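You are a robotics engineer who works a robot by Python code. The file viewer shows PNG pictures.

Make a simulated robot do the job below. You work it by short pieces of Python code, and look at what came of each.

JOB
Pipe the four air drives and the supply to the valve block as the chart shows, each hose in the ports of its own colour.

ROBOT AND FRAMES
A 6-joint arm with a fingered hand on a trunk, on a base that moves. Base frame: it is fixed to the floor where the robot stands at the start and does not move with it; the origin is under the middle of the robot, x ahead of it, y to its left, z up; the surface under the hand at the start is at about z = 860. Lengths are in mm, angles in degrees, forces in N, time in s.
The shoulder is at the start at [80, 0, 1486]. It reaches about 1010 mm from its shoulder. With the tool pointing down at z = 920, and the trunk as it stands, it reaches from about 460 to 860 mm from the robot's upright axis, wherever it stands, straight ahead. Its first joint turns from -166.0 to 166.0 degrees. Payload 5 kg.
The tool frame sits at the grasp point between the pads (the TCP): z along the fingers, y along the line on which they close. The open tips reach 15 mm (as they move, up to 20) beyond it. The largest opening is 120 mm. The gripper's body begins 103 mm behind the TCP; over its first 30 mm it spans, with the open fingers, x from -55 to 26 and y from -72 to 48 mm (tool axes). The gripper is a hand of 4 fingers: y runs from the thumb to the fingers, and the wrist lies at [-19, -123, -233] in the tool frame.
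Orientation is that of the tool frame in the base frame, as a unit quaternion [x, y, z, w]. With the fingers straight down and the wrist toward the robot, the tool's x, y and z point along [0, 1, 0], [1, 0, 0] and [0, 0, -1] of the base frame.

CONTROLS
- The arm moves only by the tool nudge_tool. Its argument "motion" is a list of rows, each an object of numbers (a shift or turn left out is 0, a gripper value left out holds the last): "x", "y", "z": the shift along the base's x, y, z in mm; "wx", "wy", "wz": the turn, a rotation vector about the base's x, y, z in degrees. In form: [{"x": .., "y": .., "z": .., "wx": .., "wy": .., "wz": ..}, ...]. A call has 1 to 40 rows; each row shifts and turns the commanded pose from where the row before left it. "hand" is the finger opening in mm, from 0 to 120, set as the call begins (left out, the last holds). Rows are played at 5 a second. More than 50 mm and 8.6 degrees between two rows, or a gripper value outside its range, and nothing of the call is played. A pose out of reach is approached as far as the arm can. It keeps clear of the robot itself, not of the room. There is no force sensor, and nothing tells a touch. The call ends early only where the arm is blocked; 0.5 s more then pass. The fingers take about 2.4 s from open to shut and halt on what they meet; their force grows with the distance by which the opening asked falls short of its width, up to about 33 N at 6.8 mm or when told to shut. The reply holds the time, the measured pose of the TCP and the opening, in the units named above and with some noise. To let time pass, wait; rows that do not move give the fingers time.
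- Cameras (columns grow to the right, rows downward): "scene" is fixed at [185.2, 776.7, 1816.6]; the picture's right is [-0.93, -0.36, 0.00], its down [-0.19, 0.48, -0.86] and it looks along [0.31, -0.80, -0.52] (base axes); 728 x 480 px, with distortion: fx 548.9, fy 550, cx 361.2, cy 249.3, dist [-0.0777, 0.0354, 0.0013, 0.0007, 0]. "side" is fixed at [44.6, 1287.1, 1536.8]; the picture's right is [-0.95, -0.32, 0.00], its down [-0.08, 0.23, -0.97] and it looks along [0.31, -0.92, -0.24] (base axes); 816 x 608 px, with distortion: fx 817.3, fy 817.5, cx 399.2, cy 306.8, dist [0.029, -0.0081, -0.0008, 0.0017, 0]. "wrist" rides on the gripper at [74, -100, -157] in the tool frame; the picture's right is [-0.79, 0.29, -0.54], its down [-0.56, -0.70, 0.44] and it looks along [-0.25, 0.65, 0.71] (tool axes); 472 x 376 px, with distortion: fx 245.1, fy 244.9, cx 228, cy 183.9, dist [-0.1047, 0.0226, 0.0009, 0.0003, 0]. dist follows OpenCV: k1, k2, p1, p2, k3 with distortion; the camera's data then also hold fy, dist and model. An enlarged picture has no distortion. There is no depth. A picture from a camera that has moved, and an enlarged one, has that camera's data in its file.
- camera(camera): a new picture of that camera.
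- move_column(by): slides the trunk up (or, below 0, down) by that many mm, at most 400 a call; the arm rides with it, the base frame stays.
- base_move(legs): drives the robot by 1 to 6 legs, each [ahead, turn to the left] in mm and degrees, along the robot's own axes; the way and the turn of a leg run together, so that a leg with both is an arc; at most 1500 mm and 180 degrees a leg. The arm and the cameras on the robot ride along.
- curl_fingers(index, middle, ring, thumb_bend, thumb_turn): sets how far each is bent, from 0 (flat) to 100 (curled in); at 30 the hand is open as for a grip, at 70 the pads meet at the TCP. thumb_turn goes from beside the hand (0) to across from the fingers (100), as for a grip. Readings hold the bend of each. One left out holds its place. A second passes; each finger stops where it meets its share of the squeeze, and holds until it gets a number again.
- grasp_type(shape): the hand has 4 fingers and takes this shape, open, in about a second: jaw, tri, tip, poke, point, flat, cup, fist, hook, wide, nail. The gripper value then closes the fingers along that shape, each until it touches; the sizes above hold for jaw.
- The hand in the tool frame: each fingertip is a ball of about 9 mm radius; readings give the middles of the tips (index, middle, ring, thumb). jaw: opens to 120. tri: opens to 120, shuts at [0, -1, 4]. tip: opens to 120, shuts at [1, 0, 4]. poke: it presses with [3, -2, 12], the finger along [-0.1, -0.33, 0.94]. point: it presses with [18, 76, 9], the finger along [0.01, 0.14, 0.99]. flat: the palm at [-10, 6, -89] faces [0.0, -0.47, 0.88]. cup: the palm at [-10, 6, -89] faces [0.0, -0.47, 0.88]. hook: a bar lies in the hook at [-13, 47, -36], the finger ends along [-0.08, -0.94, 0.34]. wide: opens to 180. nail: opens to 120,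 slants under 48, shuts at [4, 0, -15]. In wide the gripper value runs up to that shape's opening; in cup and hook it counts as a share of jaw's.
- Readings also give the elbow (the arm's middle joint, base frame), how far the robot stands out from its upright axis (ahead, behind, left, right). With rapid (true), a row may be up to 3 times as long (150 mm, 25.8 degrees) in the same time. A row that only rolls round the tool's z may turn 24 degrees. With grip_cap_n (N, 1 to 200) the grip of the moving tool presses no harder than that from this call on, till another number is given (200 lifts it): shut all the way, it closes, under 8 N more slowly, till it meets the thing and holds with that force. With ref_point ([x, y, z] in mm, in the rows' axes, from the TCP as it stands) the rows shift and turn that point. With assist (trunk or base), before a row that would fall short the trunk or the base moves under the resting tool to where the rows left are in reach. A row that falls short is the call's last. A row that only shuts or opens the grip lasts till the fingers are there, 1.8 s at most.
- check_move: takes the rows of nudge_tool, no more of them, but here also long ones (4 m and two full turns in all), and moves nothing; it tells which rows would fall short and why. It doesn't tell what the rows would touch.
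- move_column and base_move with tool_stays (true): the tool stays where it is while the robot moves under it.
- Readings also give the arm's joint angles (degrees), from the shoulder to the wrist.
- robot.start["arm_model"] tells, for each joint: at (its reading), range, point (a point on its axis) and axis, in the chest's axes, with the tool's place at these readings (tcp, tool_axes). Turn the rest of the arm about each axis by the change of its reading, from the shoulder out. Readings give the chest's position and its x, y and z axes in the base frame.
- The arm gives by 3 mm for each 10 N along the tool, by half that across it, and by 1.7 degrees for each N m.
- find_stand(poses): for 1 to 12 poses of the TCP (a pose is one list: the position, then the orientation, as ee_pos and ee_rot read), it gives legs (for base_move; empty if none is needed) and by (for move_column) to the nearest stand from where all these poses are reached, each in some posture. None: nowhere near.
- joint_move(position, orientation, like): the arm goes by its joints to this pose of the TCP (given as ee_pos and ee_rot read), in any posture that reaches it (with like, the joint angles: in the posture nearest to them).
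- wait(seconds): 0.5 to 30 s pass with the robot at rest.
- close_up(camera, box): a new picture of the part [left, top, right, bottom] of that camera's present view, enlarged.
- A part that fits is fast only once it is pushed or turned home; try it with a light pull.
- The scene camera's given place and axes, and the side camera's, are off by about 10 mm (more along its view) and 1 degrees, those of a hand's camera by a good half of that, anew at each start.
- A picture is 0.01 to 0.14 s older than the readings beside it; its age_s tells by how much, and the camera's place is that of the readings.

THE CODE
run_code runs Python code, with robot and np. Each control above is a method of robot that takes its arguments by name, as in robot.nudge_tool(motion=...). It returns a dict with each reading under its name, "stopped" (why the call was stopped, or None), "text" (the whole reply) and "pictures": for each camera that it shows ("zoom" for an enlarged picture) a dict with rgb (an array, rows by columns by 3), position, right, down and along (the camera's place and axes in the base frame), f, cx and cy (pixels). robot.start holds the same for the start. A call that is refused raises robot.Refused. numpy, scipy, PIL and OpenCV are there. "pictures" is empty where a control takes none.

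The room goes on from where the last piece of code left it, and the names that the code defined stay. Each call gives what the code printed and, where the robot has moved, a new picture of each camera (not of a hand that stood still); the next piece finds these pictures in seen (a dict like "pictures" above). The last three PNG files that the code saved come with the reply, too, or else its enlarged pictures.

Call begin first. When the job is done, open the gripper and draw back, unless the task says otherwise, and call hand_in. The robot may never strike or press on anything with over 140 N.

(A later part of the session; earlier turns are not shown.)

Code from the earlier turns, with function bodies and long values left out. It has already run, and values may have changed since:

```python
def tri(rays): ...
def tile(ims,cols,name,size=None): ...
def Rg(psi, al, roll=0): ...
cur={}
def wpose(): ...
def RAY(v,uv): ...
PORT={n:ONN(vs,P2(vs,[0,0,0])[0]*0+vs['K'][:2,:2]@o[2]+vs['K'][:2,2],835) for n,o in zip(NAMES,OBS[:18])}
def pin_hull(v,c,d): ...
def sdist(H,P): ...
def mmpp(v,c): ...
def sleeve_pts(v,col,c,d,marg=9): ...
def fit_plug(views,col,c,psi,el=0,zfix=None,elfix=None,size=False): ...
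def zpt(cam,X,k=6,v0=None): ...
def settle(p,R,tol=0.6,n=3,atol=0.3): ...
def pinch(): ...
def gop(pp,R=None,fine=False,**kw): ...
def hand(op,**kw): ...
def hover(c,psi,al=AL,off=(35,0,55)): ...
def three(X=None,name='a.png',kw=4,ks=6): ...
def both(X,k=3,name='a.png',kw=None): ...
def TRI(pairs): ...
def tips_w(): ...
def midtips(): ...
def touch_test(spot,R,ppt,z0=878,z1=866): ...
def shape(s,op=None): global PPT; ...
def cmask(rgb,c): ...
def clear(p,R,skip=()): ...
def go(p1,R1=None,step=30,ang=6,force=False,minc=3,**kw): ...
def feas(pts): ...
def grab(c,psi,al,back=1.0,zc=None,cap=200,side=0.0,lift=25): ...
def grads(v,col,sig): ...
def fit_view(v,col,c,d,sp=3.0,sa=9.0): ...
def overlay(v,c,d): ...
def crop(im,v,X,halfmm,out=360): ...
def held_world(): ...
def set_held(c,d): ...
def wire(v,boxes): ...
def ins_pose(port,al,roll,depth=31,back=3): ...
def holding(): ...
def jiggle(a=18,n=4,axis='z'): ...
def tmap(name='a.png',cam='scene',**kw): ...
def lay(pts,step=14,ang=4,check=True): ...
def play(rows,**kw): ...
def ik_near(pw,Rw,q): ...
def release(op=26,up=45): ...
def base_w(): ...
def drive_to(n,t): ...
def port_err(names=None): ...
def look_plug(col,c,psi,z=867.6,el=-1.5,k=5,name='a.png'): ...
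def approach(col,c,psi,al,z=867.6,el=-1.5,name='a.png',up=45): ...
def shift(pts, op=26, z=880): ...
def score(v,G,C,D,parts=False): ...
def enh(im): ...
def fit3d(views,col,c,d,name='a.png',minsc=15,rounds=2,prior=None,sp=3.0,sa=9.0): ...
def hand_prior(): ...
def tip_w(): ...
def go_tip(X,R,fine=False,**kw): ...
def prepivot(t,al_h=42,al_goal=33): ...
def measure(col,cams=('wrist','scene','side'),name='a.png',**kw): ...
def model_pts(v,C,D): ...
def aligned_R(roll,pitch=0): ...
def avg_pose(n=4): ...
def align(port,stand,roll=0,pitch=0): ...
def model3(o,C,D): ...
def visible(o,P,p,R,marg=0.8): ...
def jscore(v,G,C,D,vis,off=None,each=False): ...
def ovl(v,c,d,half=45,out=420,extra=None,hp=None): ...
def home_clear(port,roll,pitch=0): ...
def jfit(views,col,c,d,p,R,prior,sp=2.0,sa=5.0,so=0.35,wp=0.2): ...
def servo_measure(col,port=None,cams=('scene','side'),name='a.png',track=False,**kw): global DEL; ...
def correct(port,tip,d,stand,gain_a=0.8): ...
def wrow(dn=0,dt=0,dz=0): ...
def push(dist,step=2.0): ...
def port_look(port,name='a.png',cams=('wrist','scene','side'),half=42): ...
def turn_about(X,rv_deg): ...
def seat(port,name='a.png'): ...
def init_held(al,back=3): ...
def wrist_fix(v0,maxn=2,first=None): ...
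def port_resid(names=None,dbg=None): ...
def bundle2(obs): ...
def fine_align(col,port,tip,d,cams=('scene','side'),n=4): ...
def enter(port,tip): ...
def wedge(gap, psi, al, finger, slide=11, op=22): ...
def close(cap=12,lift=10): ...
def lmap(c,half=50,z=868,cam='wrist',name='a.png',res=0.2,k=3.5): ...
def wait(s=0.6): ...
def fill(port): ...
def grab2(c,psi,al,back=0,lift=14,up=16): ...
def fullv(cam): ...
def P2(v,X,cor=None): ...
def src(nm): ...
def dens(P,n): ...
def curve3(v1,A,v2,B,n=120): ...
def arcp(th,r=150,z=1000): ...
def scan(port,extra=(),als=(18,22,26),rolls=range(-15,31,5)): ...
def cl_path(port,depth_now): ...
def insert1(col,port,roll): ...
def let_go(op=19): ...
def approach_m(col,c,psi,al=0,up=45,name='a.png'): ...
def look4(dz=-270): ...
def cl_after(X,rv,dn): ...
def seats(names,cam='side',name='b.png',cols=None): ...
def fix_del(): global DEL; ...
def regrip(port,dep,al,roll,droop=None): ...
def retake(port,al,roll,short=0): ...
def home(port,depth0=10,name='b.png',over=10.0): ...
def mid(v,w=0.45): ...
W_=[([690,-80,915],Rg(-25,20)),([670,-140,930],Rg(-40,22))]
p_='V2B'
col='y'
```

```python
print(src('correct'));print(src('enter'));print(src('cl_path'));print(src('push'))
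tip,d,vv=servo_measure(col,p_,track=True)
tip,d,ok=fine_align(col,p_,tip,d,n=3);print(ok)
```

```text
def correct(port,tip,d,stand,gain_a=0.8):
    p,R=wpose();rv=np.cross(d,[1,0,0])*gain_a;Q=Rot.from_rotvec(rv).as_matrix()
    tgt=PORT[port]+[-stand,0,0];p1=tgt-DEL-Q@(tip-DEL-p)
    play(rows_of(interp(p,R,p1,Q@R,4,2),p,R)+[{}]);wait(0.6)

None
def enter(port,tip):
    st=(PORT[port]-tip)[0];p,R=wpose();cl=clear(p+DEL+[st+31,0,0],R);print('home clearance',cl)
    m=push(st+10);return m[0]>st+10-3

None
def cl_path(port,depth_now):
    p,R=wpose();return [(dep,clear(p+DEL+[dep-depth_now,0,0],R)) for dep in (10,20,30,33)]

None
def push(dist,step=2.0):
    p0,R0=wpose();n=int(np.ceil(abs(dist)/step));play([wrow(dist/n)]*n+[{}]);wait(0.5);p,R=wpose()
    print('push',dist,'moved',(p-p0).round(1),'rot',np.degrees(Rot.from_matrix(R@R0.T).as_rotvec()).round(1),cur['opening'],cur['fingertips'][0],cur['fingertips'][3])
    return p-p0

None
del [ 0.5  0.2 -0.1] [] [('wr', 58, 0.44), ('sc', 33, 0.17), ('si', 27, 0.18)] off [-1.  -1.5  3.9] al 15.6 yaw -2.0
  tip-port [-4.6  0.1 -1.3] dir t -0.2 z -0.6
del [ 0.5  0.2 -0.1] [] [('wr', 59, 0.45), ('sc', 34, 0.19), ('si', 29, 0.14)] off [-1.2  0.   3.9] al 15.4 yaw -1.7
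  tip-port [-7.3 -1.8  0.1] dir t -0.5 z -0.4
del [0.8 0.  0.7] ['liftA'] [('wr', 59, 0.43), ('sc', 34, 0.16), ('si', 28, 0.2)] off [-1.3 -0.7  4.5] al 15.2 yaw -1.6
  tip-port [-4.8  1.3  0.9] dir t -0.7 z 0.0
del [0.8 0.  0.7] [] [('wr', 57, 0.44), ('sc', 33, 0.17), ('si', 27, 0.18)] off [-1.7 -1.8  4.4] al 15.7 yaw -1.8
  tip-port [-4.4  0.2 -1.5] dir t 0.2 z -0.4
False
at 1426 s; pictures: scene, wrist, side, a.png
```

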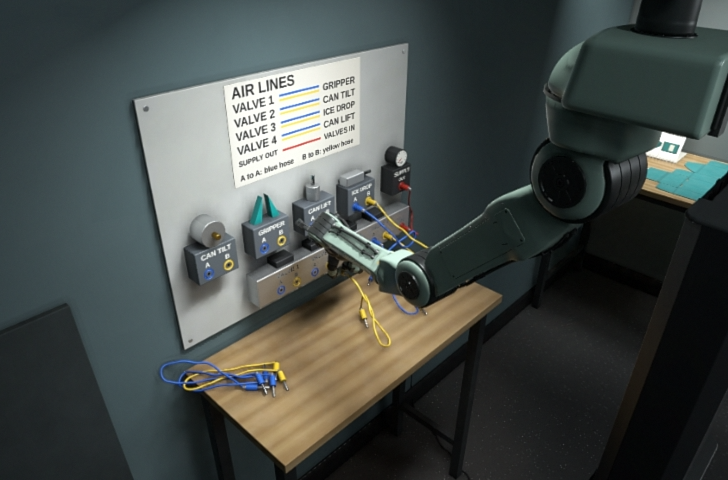

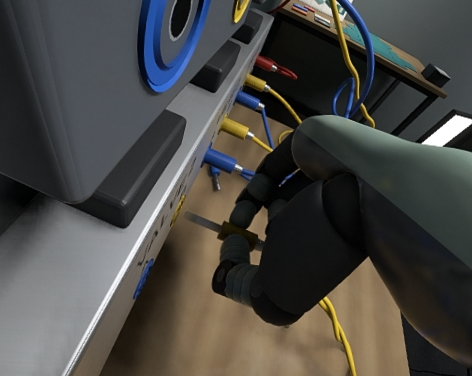

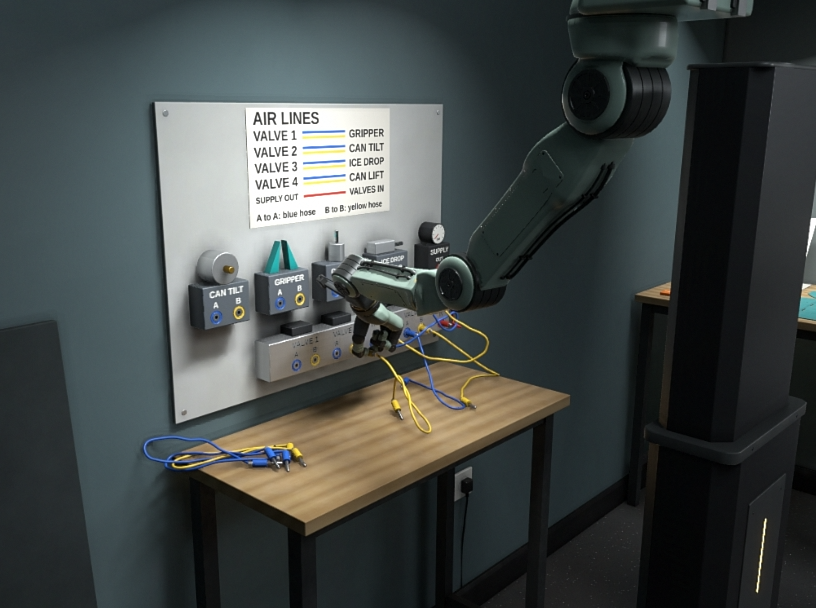

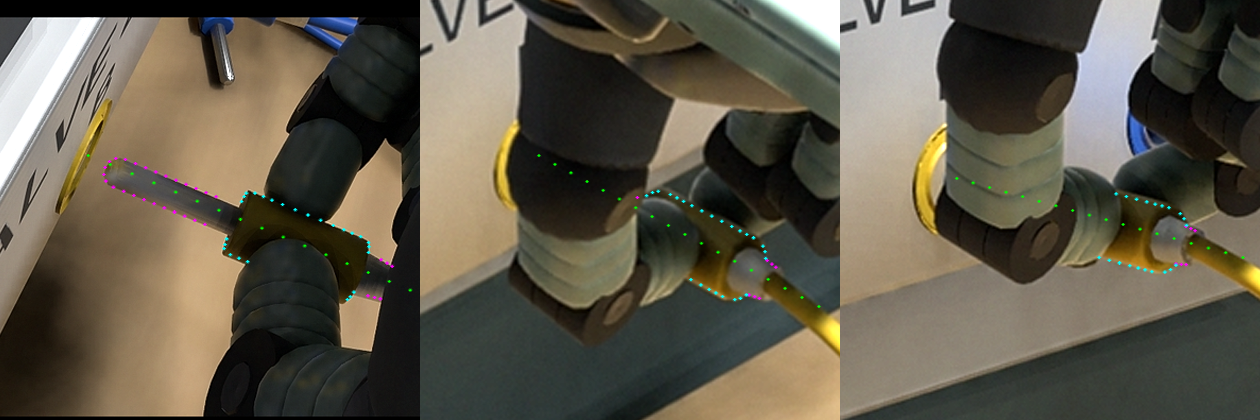

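```python
play([wrow(0,0,1.3),{}]);wait(0.6)
tip,d,vv=servo_measure(col,p_,track=True)
e=tip-PORT[p_]
if np.hypot(e[1],e[2])<1.3:
    ok=enter(p_,tip);print('entered',ok);port_look(p_,'b.png')
```

```text
del [0.8 0.  0.7] [] [('wr', 58, 0.44), ('sc', 33, 0.15), ('si', 27, 0.18)] off [-2.6 -1.1  3.9] al 15.9 yaw -1.8
  tip-port [-4.3  0.9  0.2] dir t 0.2 z -0.6
home clearance (3.1, 'cam-1-1-1', 'panel')
push 14.31528128841012 moved [12.8 -1.3 -0.6] rot [0. 0. 0.] 5.6 [5.2, 11.1, -14.9] [2.7, -15.2, -16.0]
entered True
at 1430 s; pictures: scene, wrist, side, a.png, b.png
```

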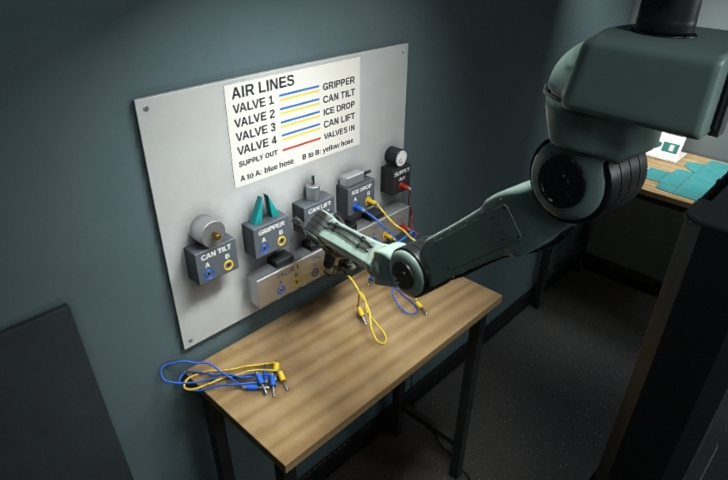

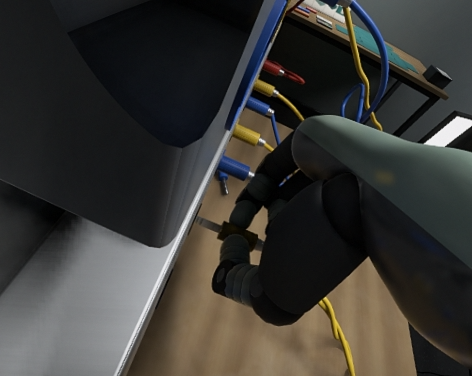

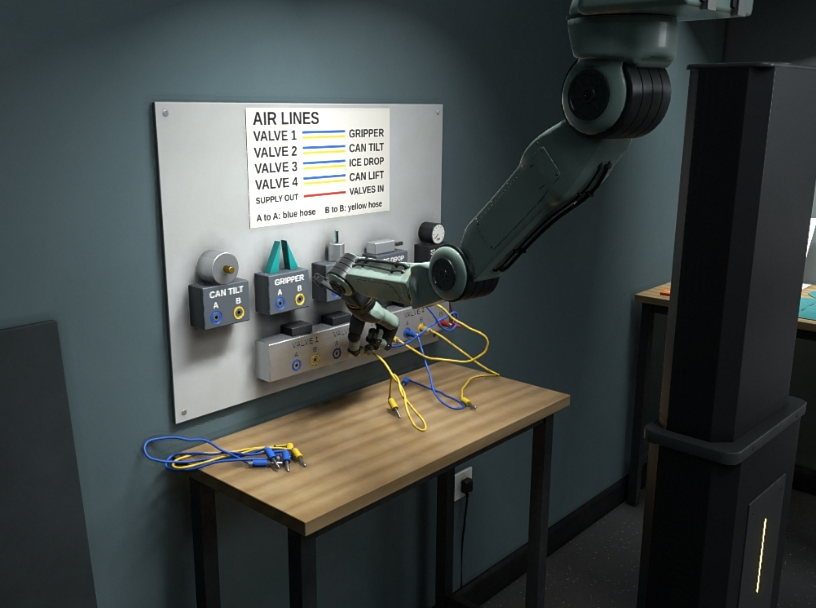

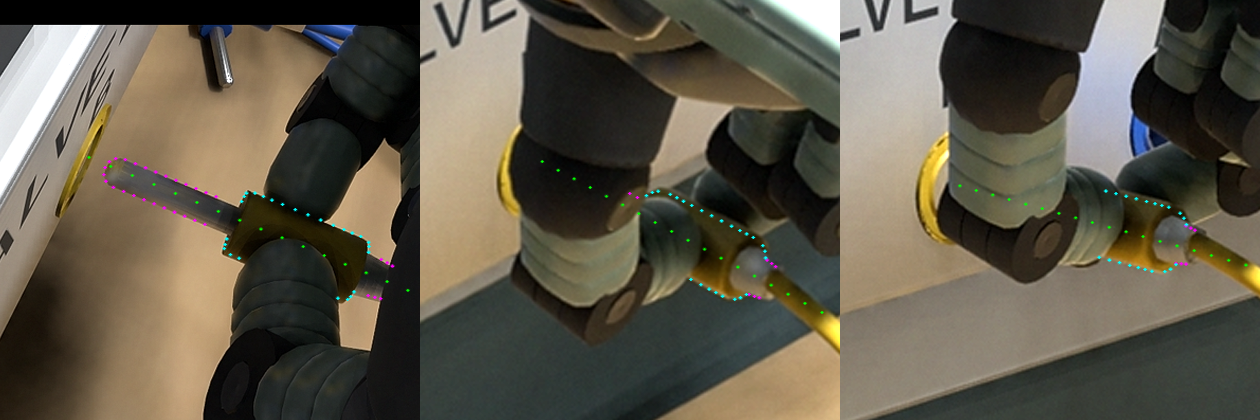

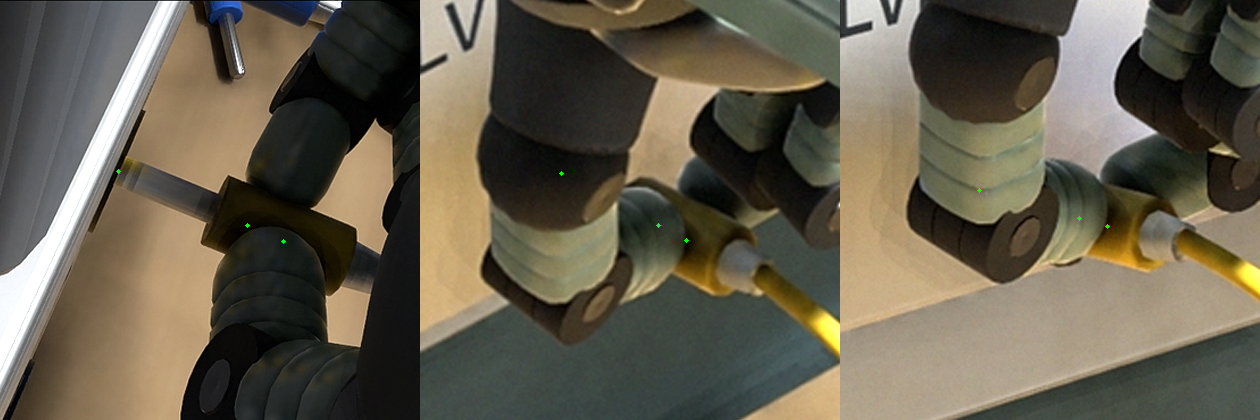

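```python
m=push(8);dep=8.5+m[0];print(dep,cl_path(p_,dep))
scan(p_,(),als=(28,33),rolls=(-6,-3,0,3,6,10))
port_look(p_,'b.png')
```

```text
push 8 moved [ 8.1 -0.4  0.3] rot [-0.1 -0.1  0.1] 5.7 [5.2, 11.1, -14.9] [2.7, -15.2, -16.0]
16.631717846781953 [(10, (4.6, 'cam1-11', 'lift')), (20, (4.0, 'cam1-11', 'lift')), (30, (4.0, 'cam1-11', 'lift')), (33, (1.7, 'cam-1-1-1', 'panel'))]
V2B ()
  al 28 [(-6, 7.9, 'cam-1-1-1'), (-3, 11.6, 'cam-11-1'), (0, 13.2, 'cam-1-11'), (3, 6.8, 'cam-1-11'), (6, 4.6, 'cam-1-11'), (10, 4.6, 'cam-1-11')]
  al 33 [(-6, 22.4, 'iPIP'), (-3, 20.5, 'iPIP'), (0, 17.4, 'iPIP'), (3, 14.3, 'iPIP'), (6, 11.1, 'iPIP'), (10, 6.8, 'iPIP')]
at 1432 s; pictures: scene, wrist, side, b.png
```

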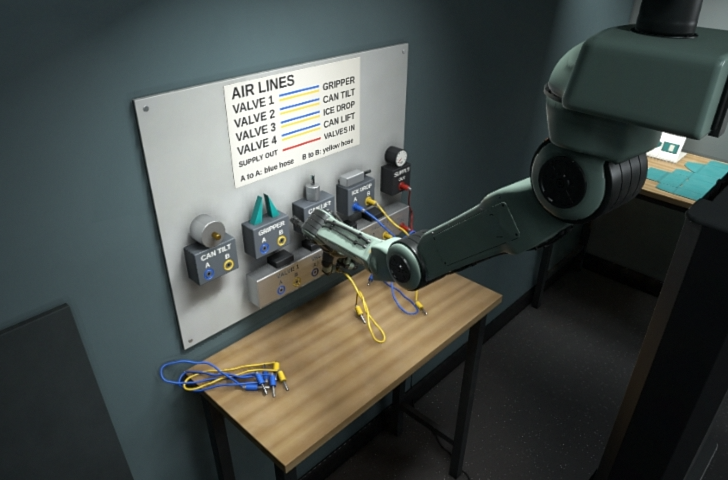

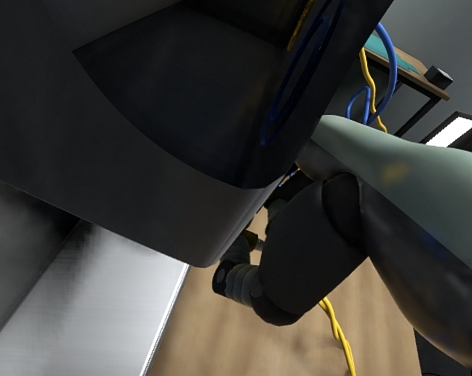

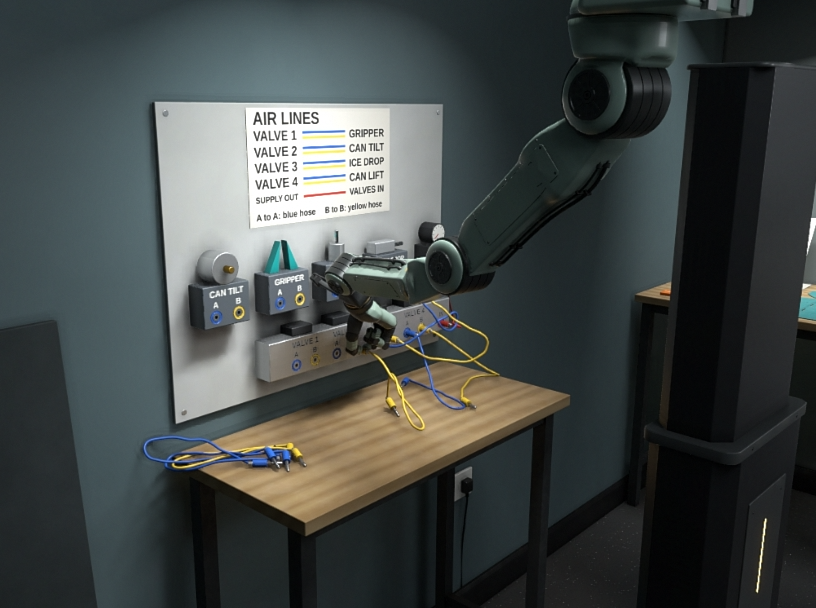

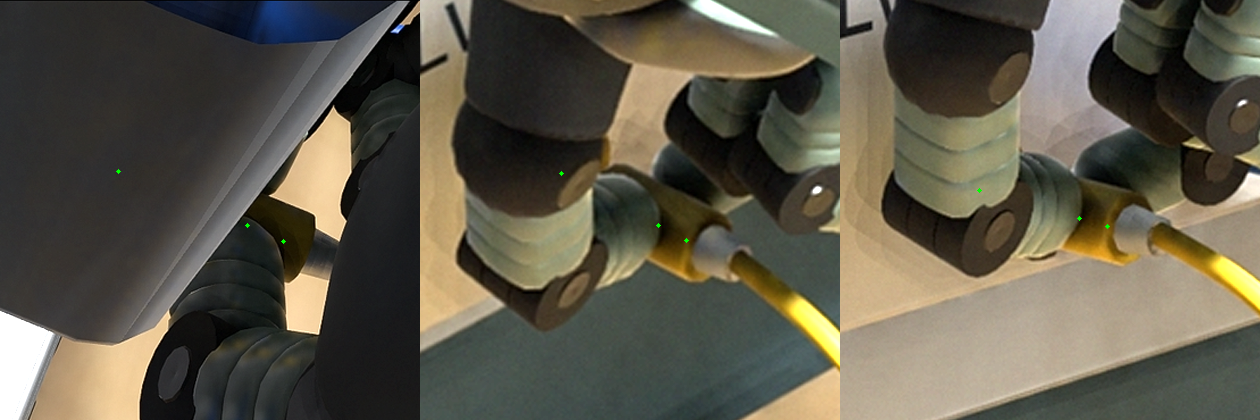

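```python
regrip(p_,dep,33,0)
```

```text
opening 20.0 [3.6, 19.6, -15.1] [3.1, -18.9, -17.0]
closed 5.5 [5.1, 9.8, -14.5] [3.3, -16.6, -16.9]
[(10, (22.2, 'iPIP', 'plugV3A')), (20, (18.0, 'iPIP', 'plugV3A')), (30, (16.9, 'iPIP', 'plugV3A')), (33, (16.9, 'iPIP', 'plugV3A'))]
at 1441 s; pictures: scene, wrist, side, a.png
```

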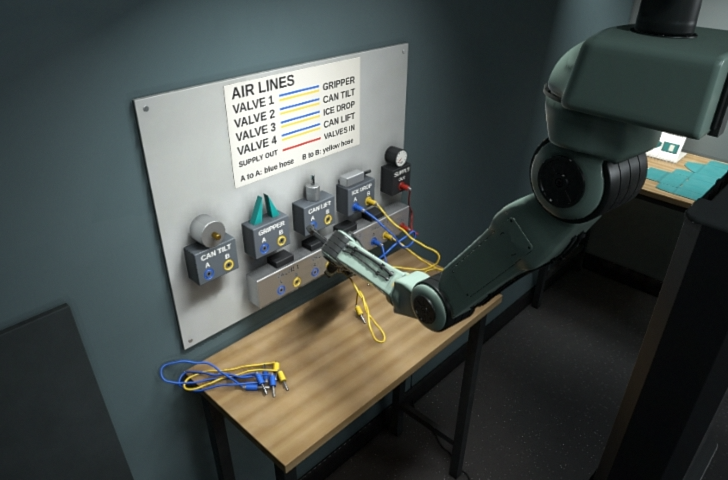

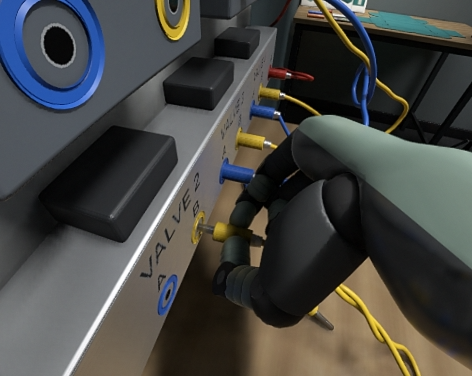

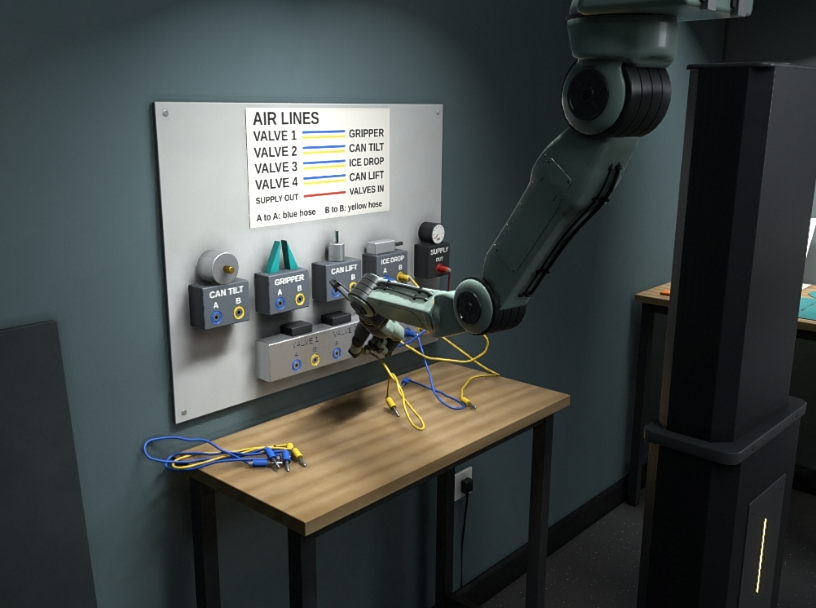

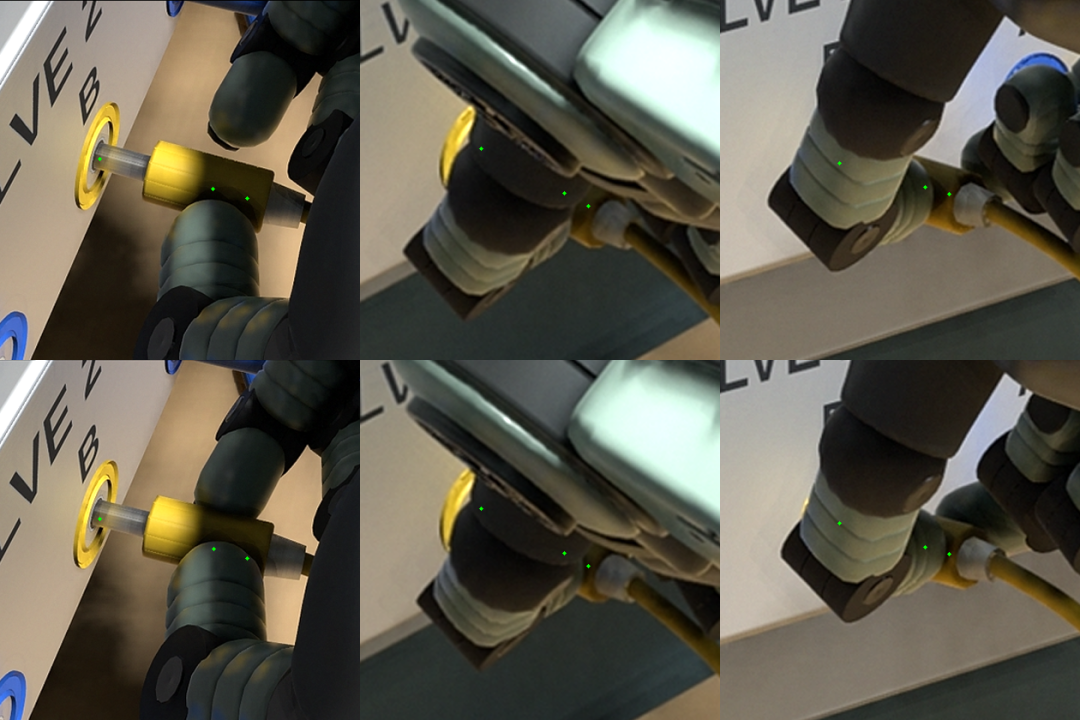

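```python
home(p_,dep)
```

```text
push 8.020969291930827 moved [ 3.5  2.4 -0.1] rot [-0.3 -0.1 -0.3] 5.4 [5.1, 9.8, -14.5] [2.9, -15.8, -16.7]
push 5.347312861287219 moved [ 2.2 -0.3 -0.8] rot [-0.1 -0.   0.1] 6.1 [4.9, 8.9, -14.8] [1.8, -16.2, -17.0]
push 4.0 moved [ 5.3 -0.9  0.4] rot [ 0.1  0.  -0.1] 6.5 [4.9, 8.9, -14.8] [1.8, -16.2, -17.0]
push 3.0 moved [5.9 0.8 0.1] rot [0. 0. 0.] 6.5 [4.9, 8.9, -14.8] [1.8, -16.2, -17.0]
push 3.0 moved [ 0.1 -0.1  0. ] rot [0. 0. 0.] 6.5 [4.9, 8.9, -14.8] [1.8, -16.2, -17.0]
travel 17.1 lag 6.3
push -9.803471843654506 moved [-1.9 -0.1 -0.2] rot [0.  0.  0.3] 5.7 [4.9, 10.5, -13.7] [2.8, -15.5, -17.3]
push 2.0 moved [ 0.1  0.  -0.1] rot [ 0.   0.  -0.1] 5.7 [4.9, 10.5, -13.7] [2.8, -15.5, -17.3]
at 1451 s; pictures: scene, wrist, side, b.png
```

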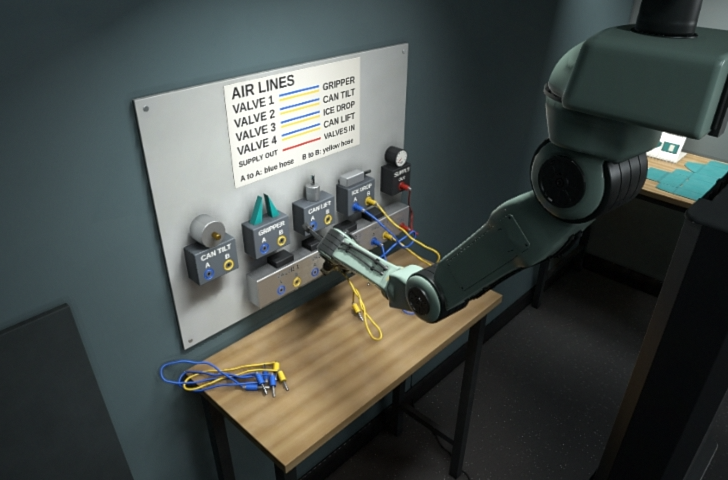

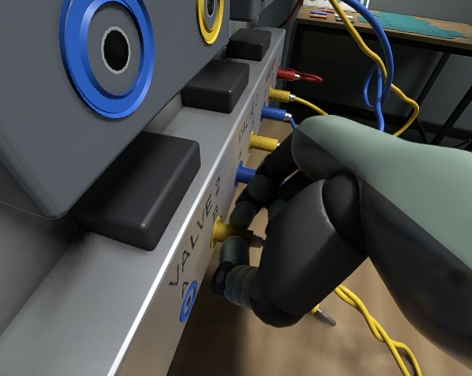

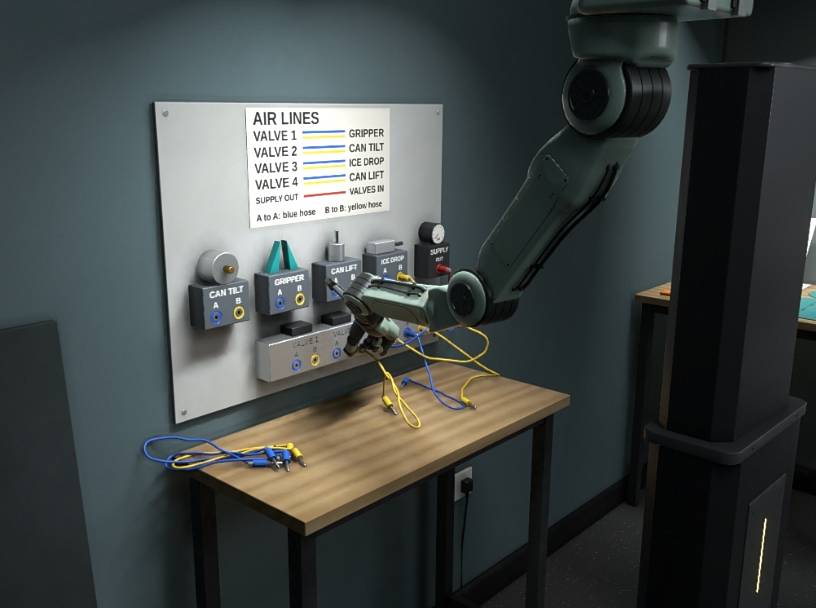

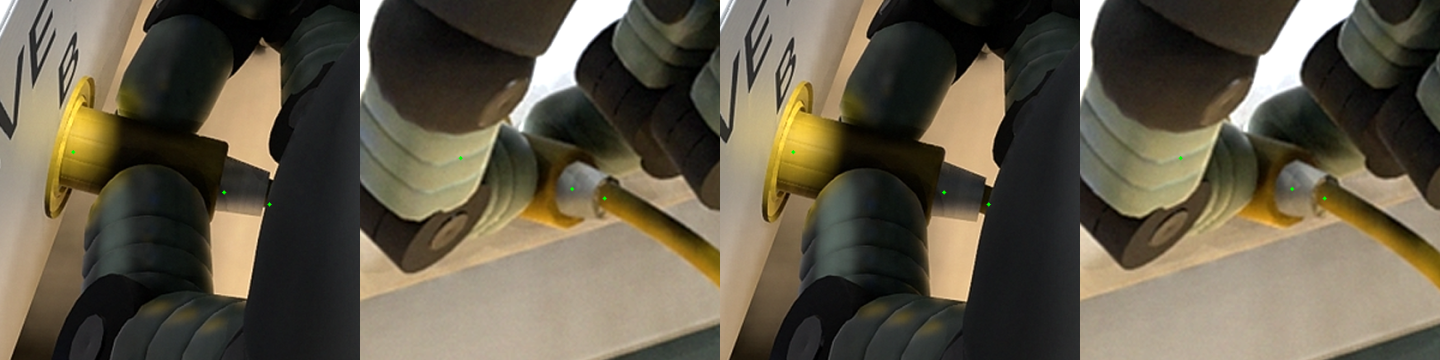

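```python
let_go();fill(p_)
p,R=wpose();print(p)
lay([(pinch()+[-60,0,60],R)],step=20)
seats(['V2B','V3A','V3B'],'side','a.png')
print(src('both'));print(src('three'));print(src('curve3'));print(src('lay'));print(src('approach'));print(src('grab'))
both(np.array([680,-90,910.]),3.5,'b.png')
```

```text
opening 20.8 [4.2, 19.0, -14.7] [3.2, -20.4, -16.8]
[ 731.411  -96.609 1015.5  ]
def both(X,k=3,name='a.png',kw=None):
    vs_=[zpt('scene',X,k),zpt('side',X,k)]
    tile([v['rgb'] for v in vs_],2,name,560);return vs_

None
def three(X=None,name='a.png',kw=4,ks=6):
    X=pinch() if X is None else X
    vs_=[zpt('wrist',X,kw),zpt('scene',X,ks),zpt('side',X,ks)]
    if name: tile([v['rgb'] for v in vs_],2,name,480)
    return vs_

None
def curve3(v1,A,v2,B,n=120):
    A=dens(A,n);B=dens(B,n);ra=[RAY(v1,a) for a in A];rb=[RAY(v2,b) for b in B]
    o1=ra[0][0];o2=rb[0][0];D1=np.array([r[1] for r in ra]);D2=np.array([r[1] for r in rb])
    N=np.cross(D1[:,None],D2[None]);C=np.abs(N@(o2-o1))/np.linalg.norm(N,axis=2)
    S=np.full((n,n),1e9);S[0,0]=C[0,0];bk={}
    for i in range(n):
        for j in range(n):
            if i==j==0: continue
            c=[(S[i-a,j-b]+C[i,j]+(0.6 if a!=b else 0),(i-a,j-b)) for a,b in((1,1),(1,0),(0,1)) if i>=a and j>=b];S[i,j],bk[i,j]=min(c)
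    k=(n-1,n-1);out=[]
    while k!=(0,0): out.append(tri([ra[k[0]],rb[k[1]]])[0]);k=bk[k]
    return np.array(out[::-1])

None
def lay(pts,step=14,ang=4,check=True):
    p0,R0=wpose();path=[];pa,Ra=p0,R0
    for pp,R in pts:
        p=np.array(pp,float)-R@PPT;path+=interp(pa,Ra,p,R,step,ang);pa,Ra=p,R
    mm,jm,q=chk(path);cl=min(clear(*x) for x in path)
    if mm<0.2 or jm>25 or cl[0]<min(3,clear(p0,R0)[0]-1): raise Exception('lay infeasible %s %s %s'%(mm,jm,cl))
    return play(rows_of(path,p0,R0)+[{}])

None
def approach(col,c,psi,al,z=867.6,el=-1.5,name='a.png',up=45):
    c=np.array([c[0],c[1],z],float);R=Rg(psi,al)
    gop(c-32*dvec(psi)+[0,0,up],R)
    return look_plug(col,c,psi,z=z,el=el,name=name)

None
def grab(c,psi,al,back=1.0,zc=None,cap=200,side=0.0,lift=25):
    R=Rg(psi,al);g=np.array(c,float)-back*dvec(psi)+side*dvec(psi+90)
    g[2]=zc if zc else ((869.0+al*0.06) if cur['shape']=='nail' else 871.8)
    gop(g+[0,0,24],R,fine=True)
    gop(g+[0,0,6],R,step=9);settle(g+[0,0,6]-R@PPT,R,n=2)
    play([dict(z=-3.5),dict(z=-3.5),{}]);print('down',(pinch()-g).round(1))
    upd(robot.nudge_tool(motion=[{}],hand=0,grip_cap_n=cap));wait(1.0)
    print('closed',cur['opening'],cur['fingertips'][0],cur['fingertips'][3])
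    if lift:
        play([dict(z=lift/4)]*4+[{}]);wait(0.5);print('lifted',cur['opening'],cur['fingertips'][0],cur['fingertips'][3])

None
at 1457 s; pictures: scene, wrist, side, a.png, b.png
```

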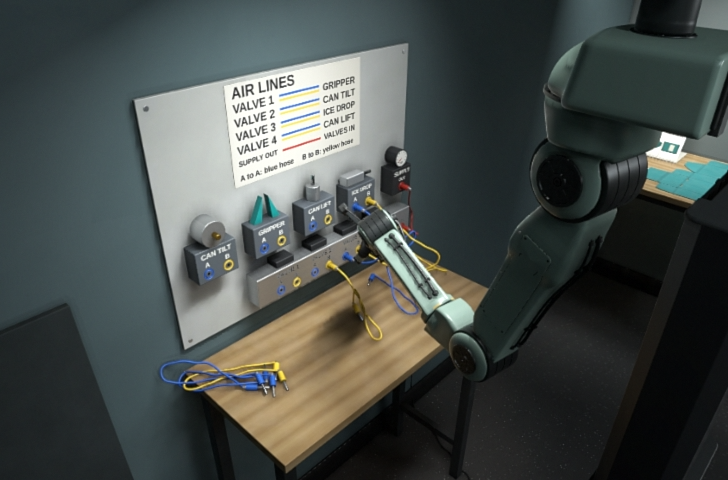

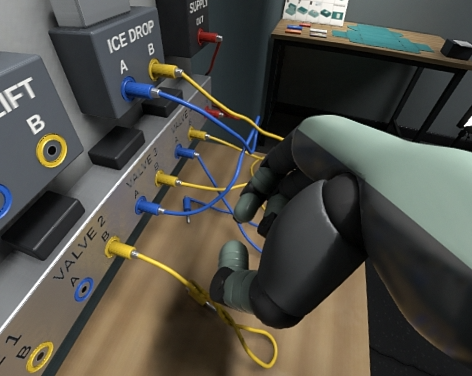

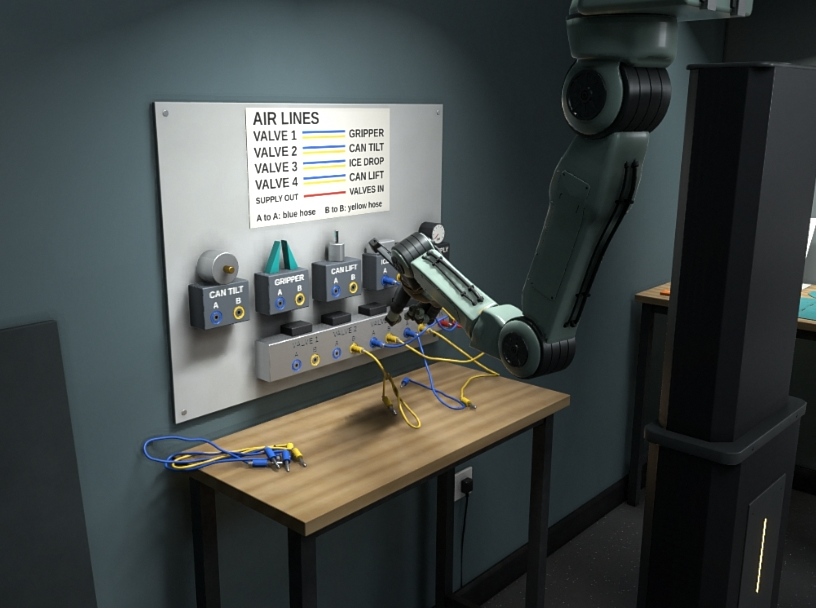

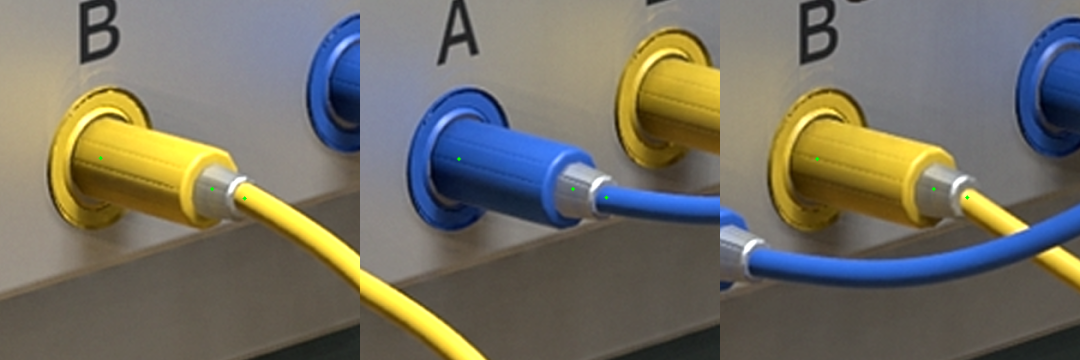

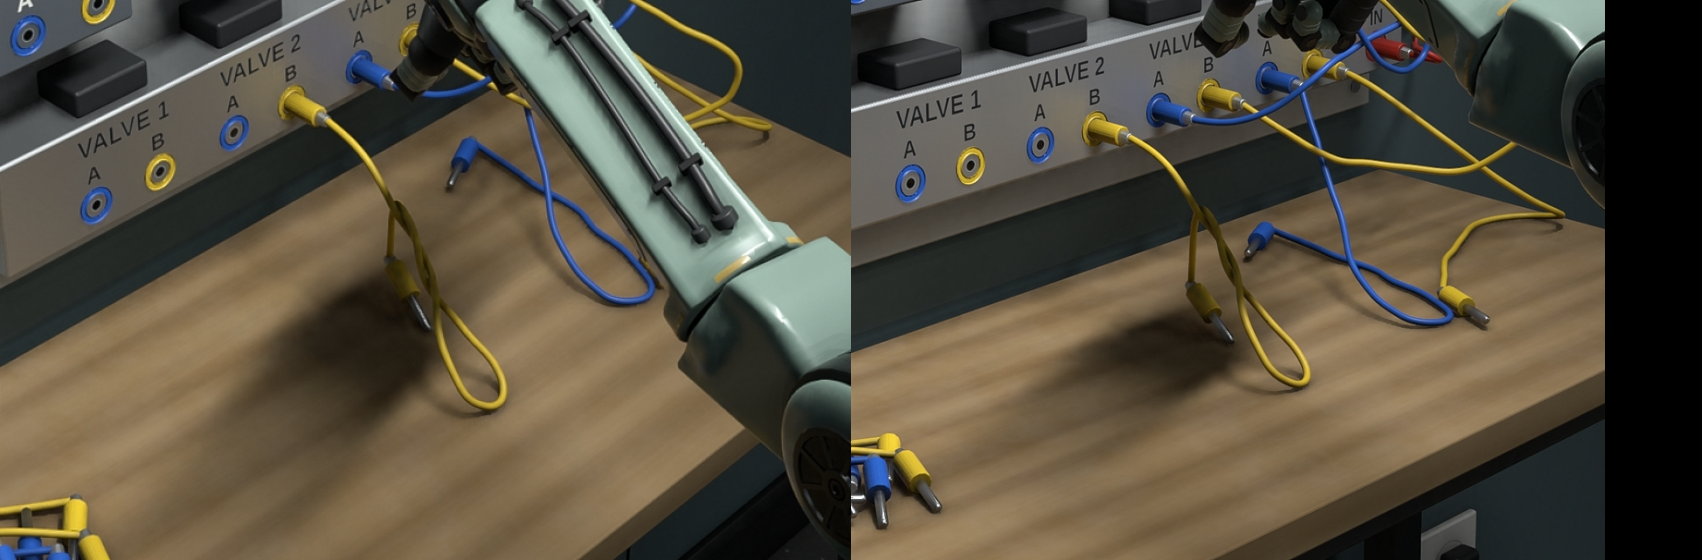

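```python
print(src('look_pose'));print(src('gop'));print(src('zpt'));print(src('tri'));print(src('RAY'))
gop(np.array([600,40,1040.]),Rg(20,10))
X=np.array([680,-90,915.])
vs=[zpt('wrist',X,3.0),zpt('scene',X,6),zpt('side',X,7)]
tile([v['rgb'] for v in vs],3,'a.png',560)
```

```text
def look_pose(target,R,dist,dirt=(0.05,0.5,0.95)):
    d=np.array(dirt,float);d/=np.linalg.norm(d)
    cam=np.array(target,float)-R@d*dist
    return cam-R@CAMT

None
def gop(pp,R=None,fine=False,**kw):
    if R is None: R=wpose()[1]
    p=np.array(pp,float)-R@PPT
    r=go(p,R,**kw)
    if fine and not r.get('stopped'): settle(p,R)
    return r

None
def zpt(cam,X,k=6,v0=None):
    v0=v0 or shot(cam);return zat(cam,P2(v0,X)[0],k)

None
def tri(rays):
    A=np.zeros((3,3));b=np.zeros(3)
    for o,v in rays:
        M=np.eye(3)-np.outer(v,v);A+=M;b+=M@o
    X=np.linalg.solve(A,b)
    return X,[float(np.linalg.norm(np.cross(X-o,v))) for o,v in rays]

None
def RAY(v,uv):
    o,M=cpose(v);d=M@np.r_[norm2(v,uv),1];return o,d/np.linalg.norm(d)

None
at 1459 s; pictures: scene, wrist, side
```

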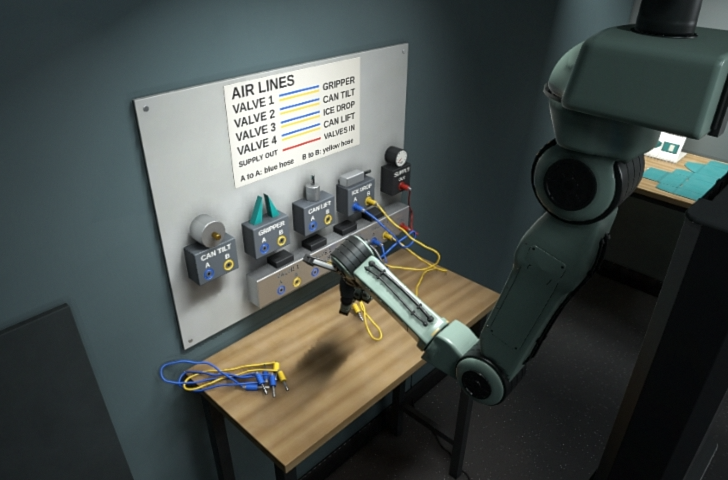

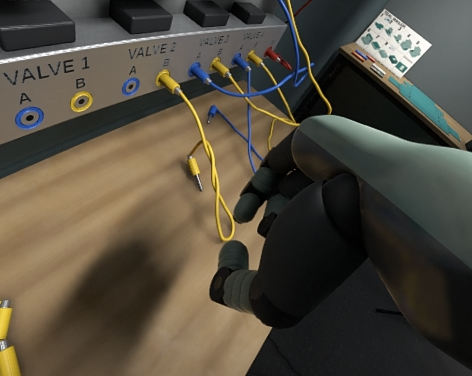

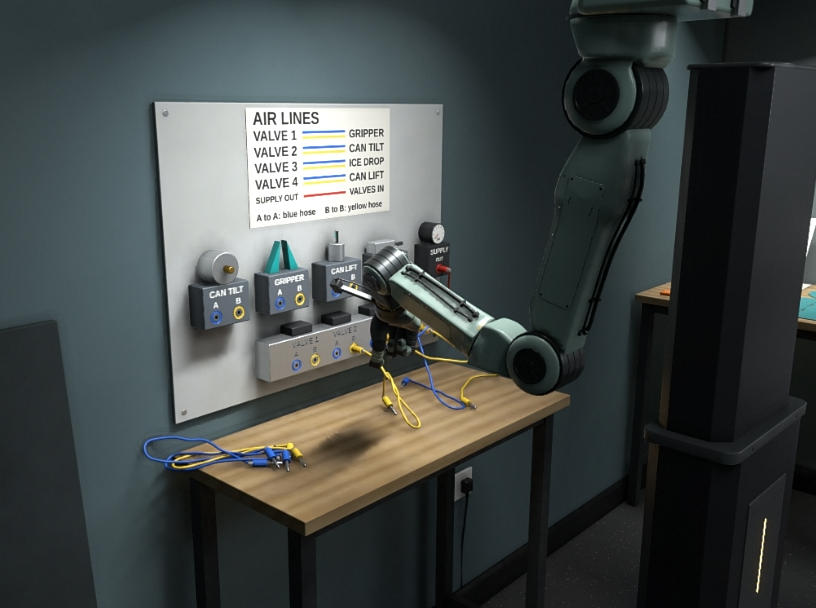

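```python
print([v['rgb'].shape for v in vs]);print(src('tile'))
tile([vs[0]['rgb']],1,'a.png',800)
tile([vs[2]['rgb']],1,'b.png',800)
```

```text
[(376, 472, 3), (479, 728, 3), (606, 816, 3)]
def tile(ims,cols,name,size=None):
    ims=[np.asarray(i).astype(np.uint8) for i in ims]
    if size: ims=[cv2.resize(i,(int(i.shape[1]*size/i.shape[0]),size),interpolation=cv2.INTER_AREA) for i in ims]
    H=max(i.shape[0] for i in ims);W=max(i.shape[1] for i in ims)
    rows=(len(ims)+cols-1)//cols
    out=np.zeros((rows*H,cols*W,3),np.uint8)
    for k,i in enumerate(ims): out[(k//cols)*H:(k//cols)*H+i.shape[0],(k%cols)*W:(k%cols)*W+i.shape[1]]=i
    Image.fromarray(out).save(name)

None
at 1459 s; pictures: a.png, b.png
```

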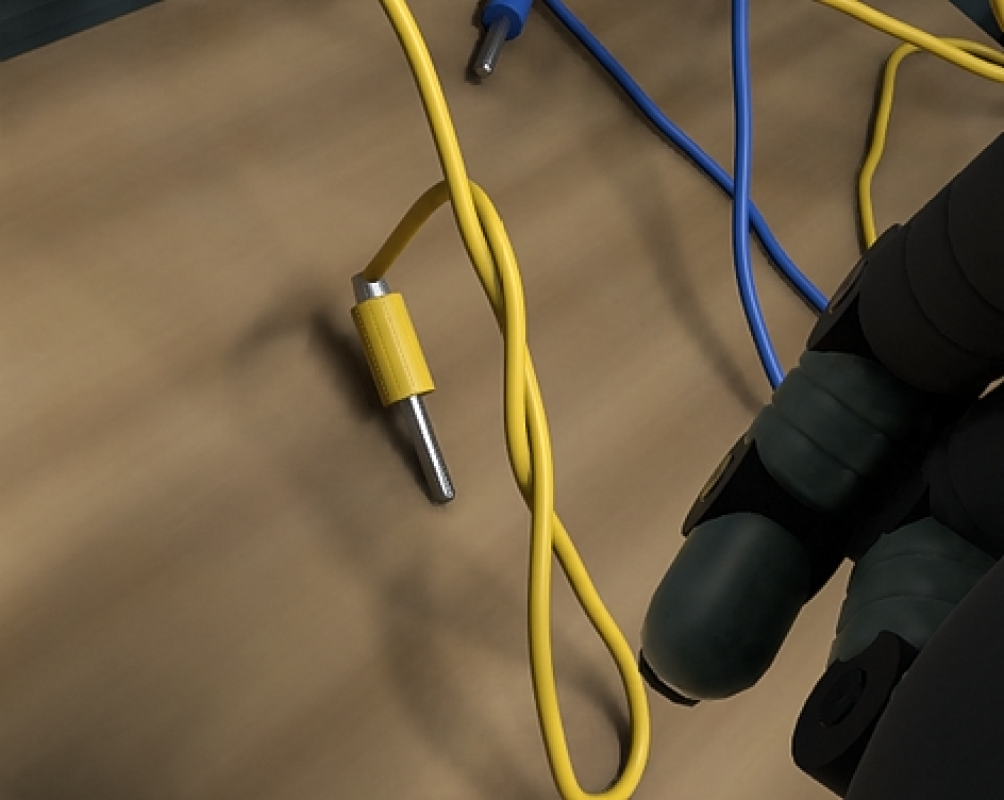

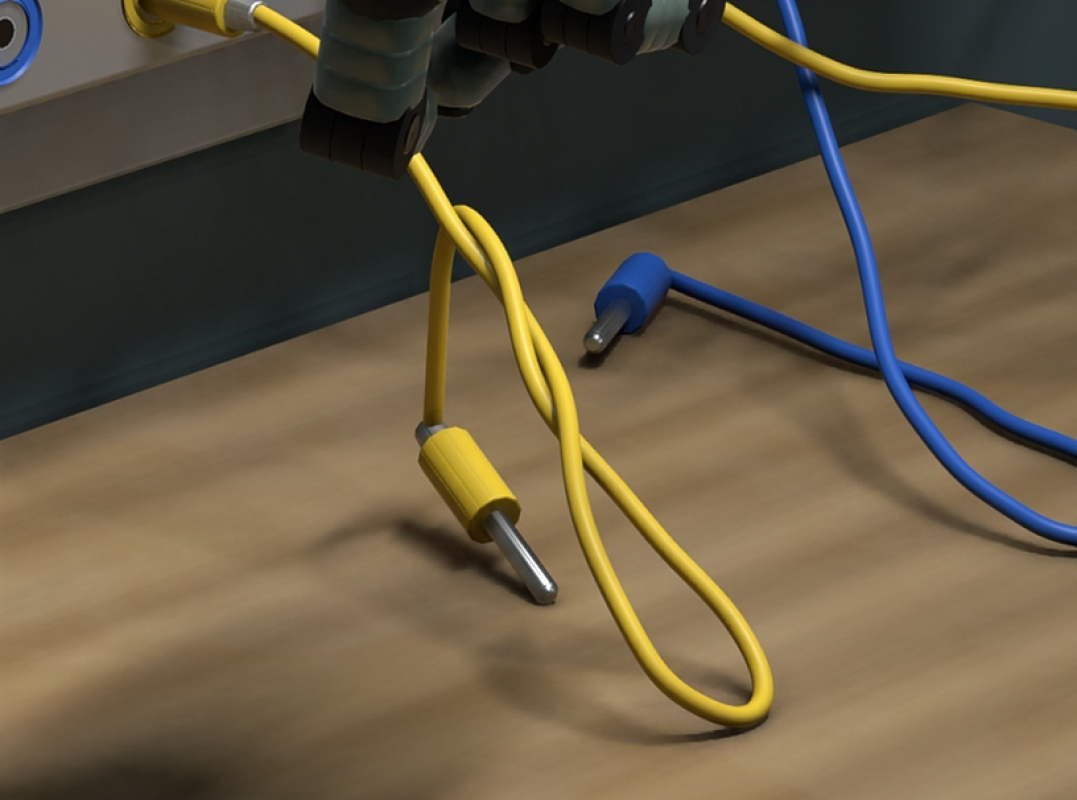

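```python
def T2(a,b): return tri([RAY(vs[0],np.array(a)*376/800),RAY(vs[2],np.array(b)*606/800)])
for nm,a,b in [('tip',(443,500),(547,600)),('slv front',(409,396),(494,519)),('ferr',(368,279),(428,430)),('hook',(462,185),(458,210)),('apex',(596,797),(745,720)),('cross3',(545,510),(572,435))]:
    X,e=T2(a,b);print(nm,X.round(1),np.round(e,1))
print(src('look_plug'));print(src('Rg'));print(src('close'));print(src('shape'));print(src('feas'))
```

```text
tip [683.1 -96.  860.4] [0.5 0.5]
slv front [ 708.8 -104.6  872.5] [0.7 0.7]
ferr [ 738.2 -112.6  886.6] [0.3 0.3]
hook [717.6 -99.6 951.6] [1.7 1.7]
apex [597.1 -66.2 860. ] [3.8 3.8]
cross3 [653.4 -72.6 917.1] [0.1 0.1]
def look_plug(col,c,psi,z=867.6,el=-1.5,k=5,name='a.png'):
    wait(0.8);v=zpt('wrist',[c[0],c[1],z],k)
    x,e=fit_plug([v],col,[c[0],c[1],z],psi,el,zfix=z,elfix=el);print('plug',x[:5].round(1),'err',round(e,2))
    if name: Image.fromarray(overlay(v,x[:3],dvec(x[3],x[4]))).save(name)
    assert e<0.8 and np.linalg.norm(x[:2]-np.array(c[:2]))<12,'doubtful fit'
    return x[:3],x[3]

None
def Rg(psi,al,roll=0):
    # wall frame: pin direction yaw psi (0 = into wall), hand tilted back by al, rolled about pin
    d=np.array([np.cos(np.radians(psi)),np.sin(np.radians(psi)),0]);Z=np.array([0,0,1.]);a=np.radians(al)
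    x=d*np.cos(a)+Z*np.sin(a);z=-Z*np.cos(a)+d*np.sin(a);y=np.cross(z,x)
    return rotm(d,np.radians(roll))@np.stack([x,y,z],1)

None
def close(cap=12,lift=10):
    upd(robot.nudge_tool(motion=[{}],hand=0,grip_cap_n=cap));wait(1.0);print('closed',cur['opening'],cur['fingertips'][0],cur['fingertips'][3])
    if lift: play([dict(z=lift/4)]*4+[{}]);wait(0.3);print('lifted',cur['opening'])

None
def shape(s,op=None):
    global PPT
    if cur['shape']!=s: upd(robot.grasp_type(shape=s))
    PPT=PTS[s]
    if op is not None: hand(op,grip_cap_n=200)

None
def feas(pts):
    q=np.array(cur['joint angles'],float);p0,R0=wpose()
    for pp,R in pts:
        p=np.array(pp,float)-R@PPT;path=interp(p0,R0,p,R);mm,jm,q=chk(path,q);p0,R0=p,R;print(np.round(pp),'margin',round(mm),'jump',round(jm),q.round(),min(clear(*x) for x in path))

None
at 1459 s; pictures: none, as the robot has not moved
```

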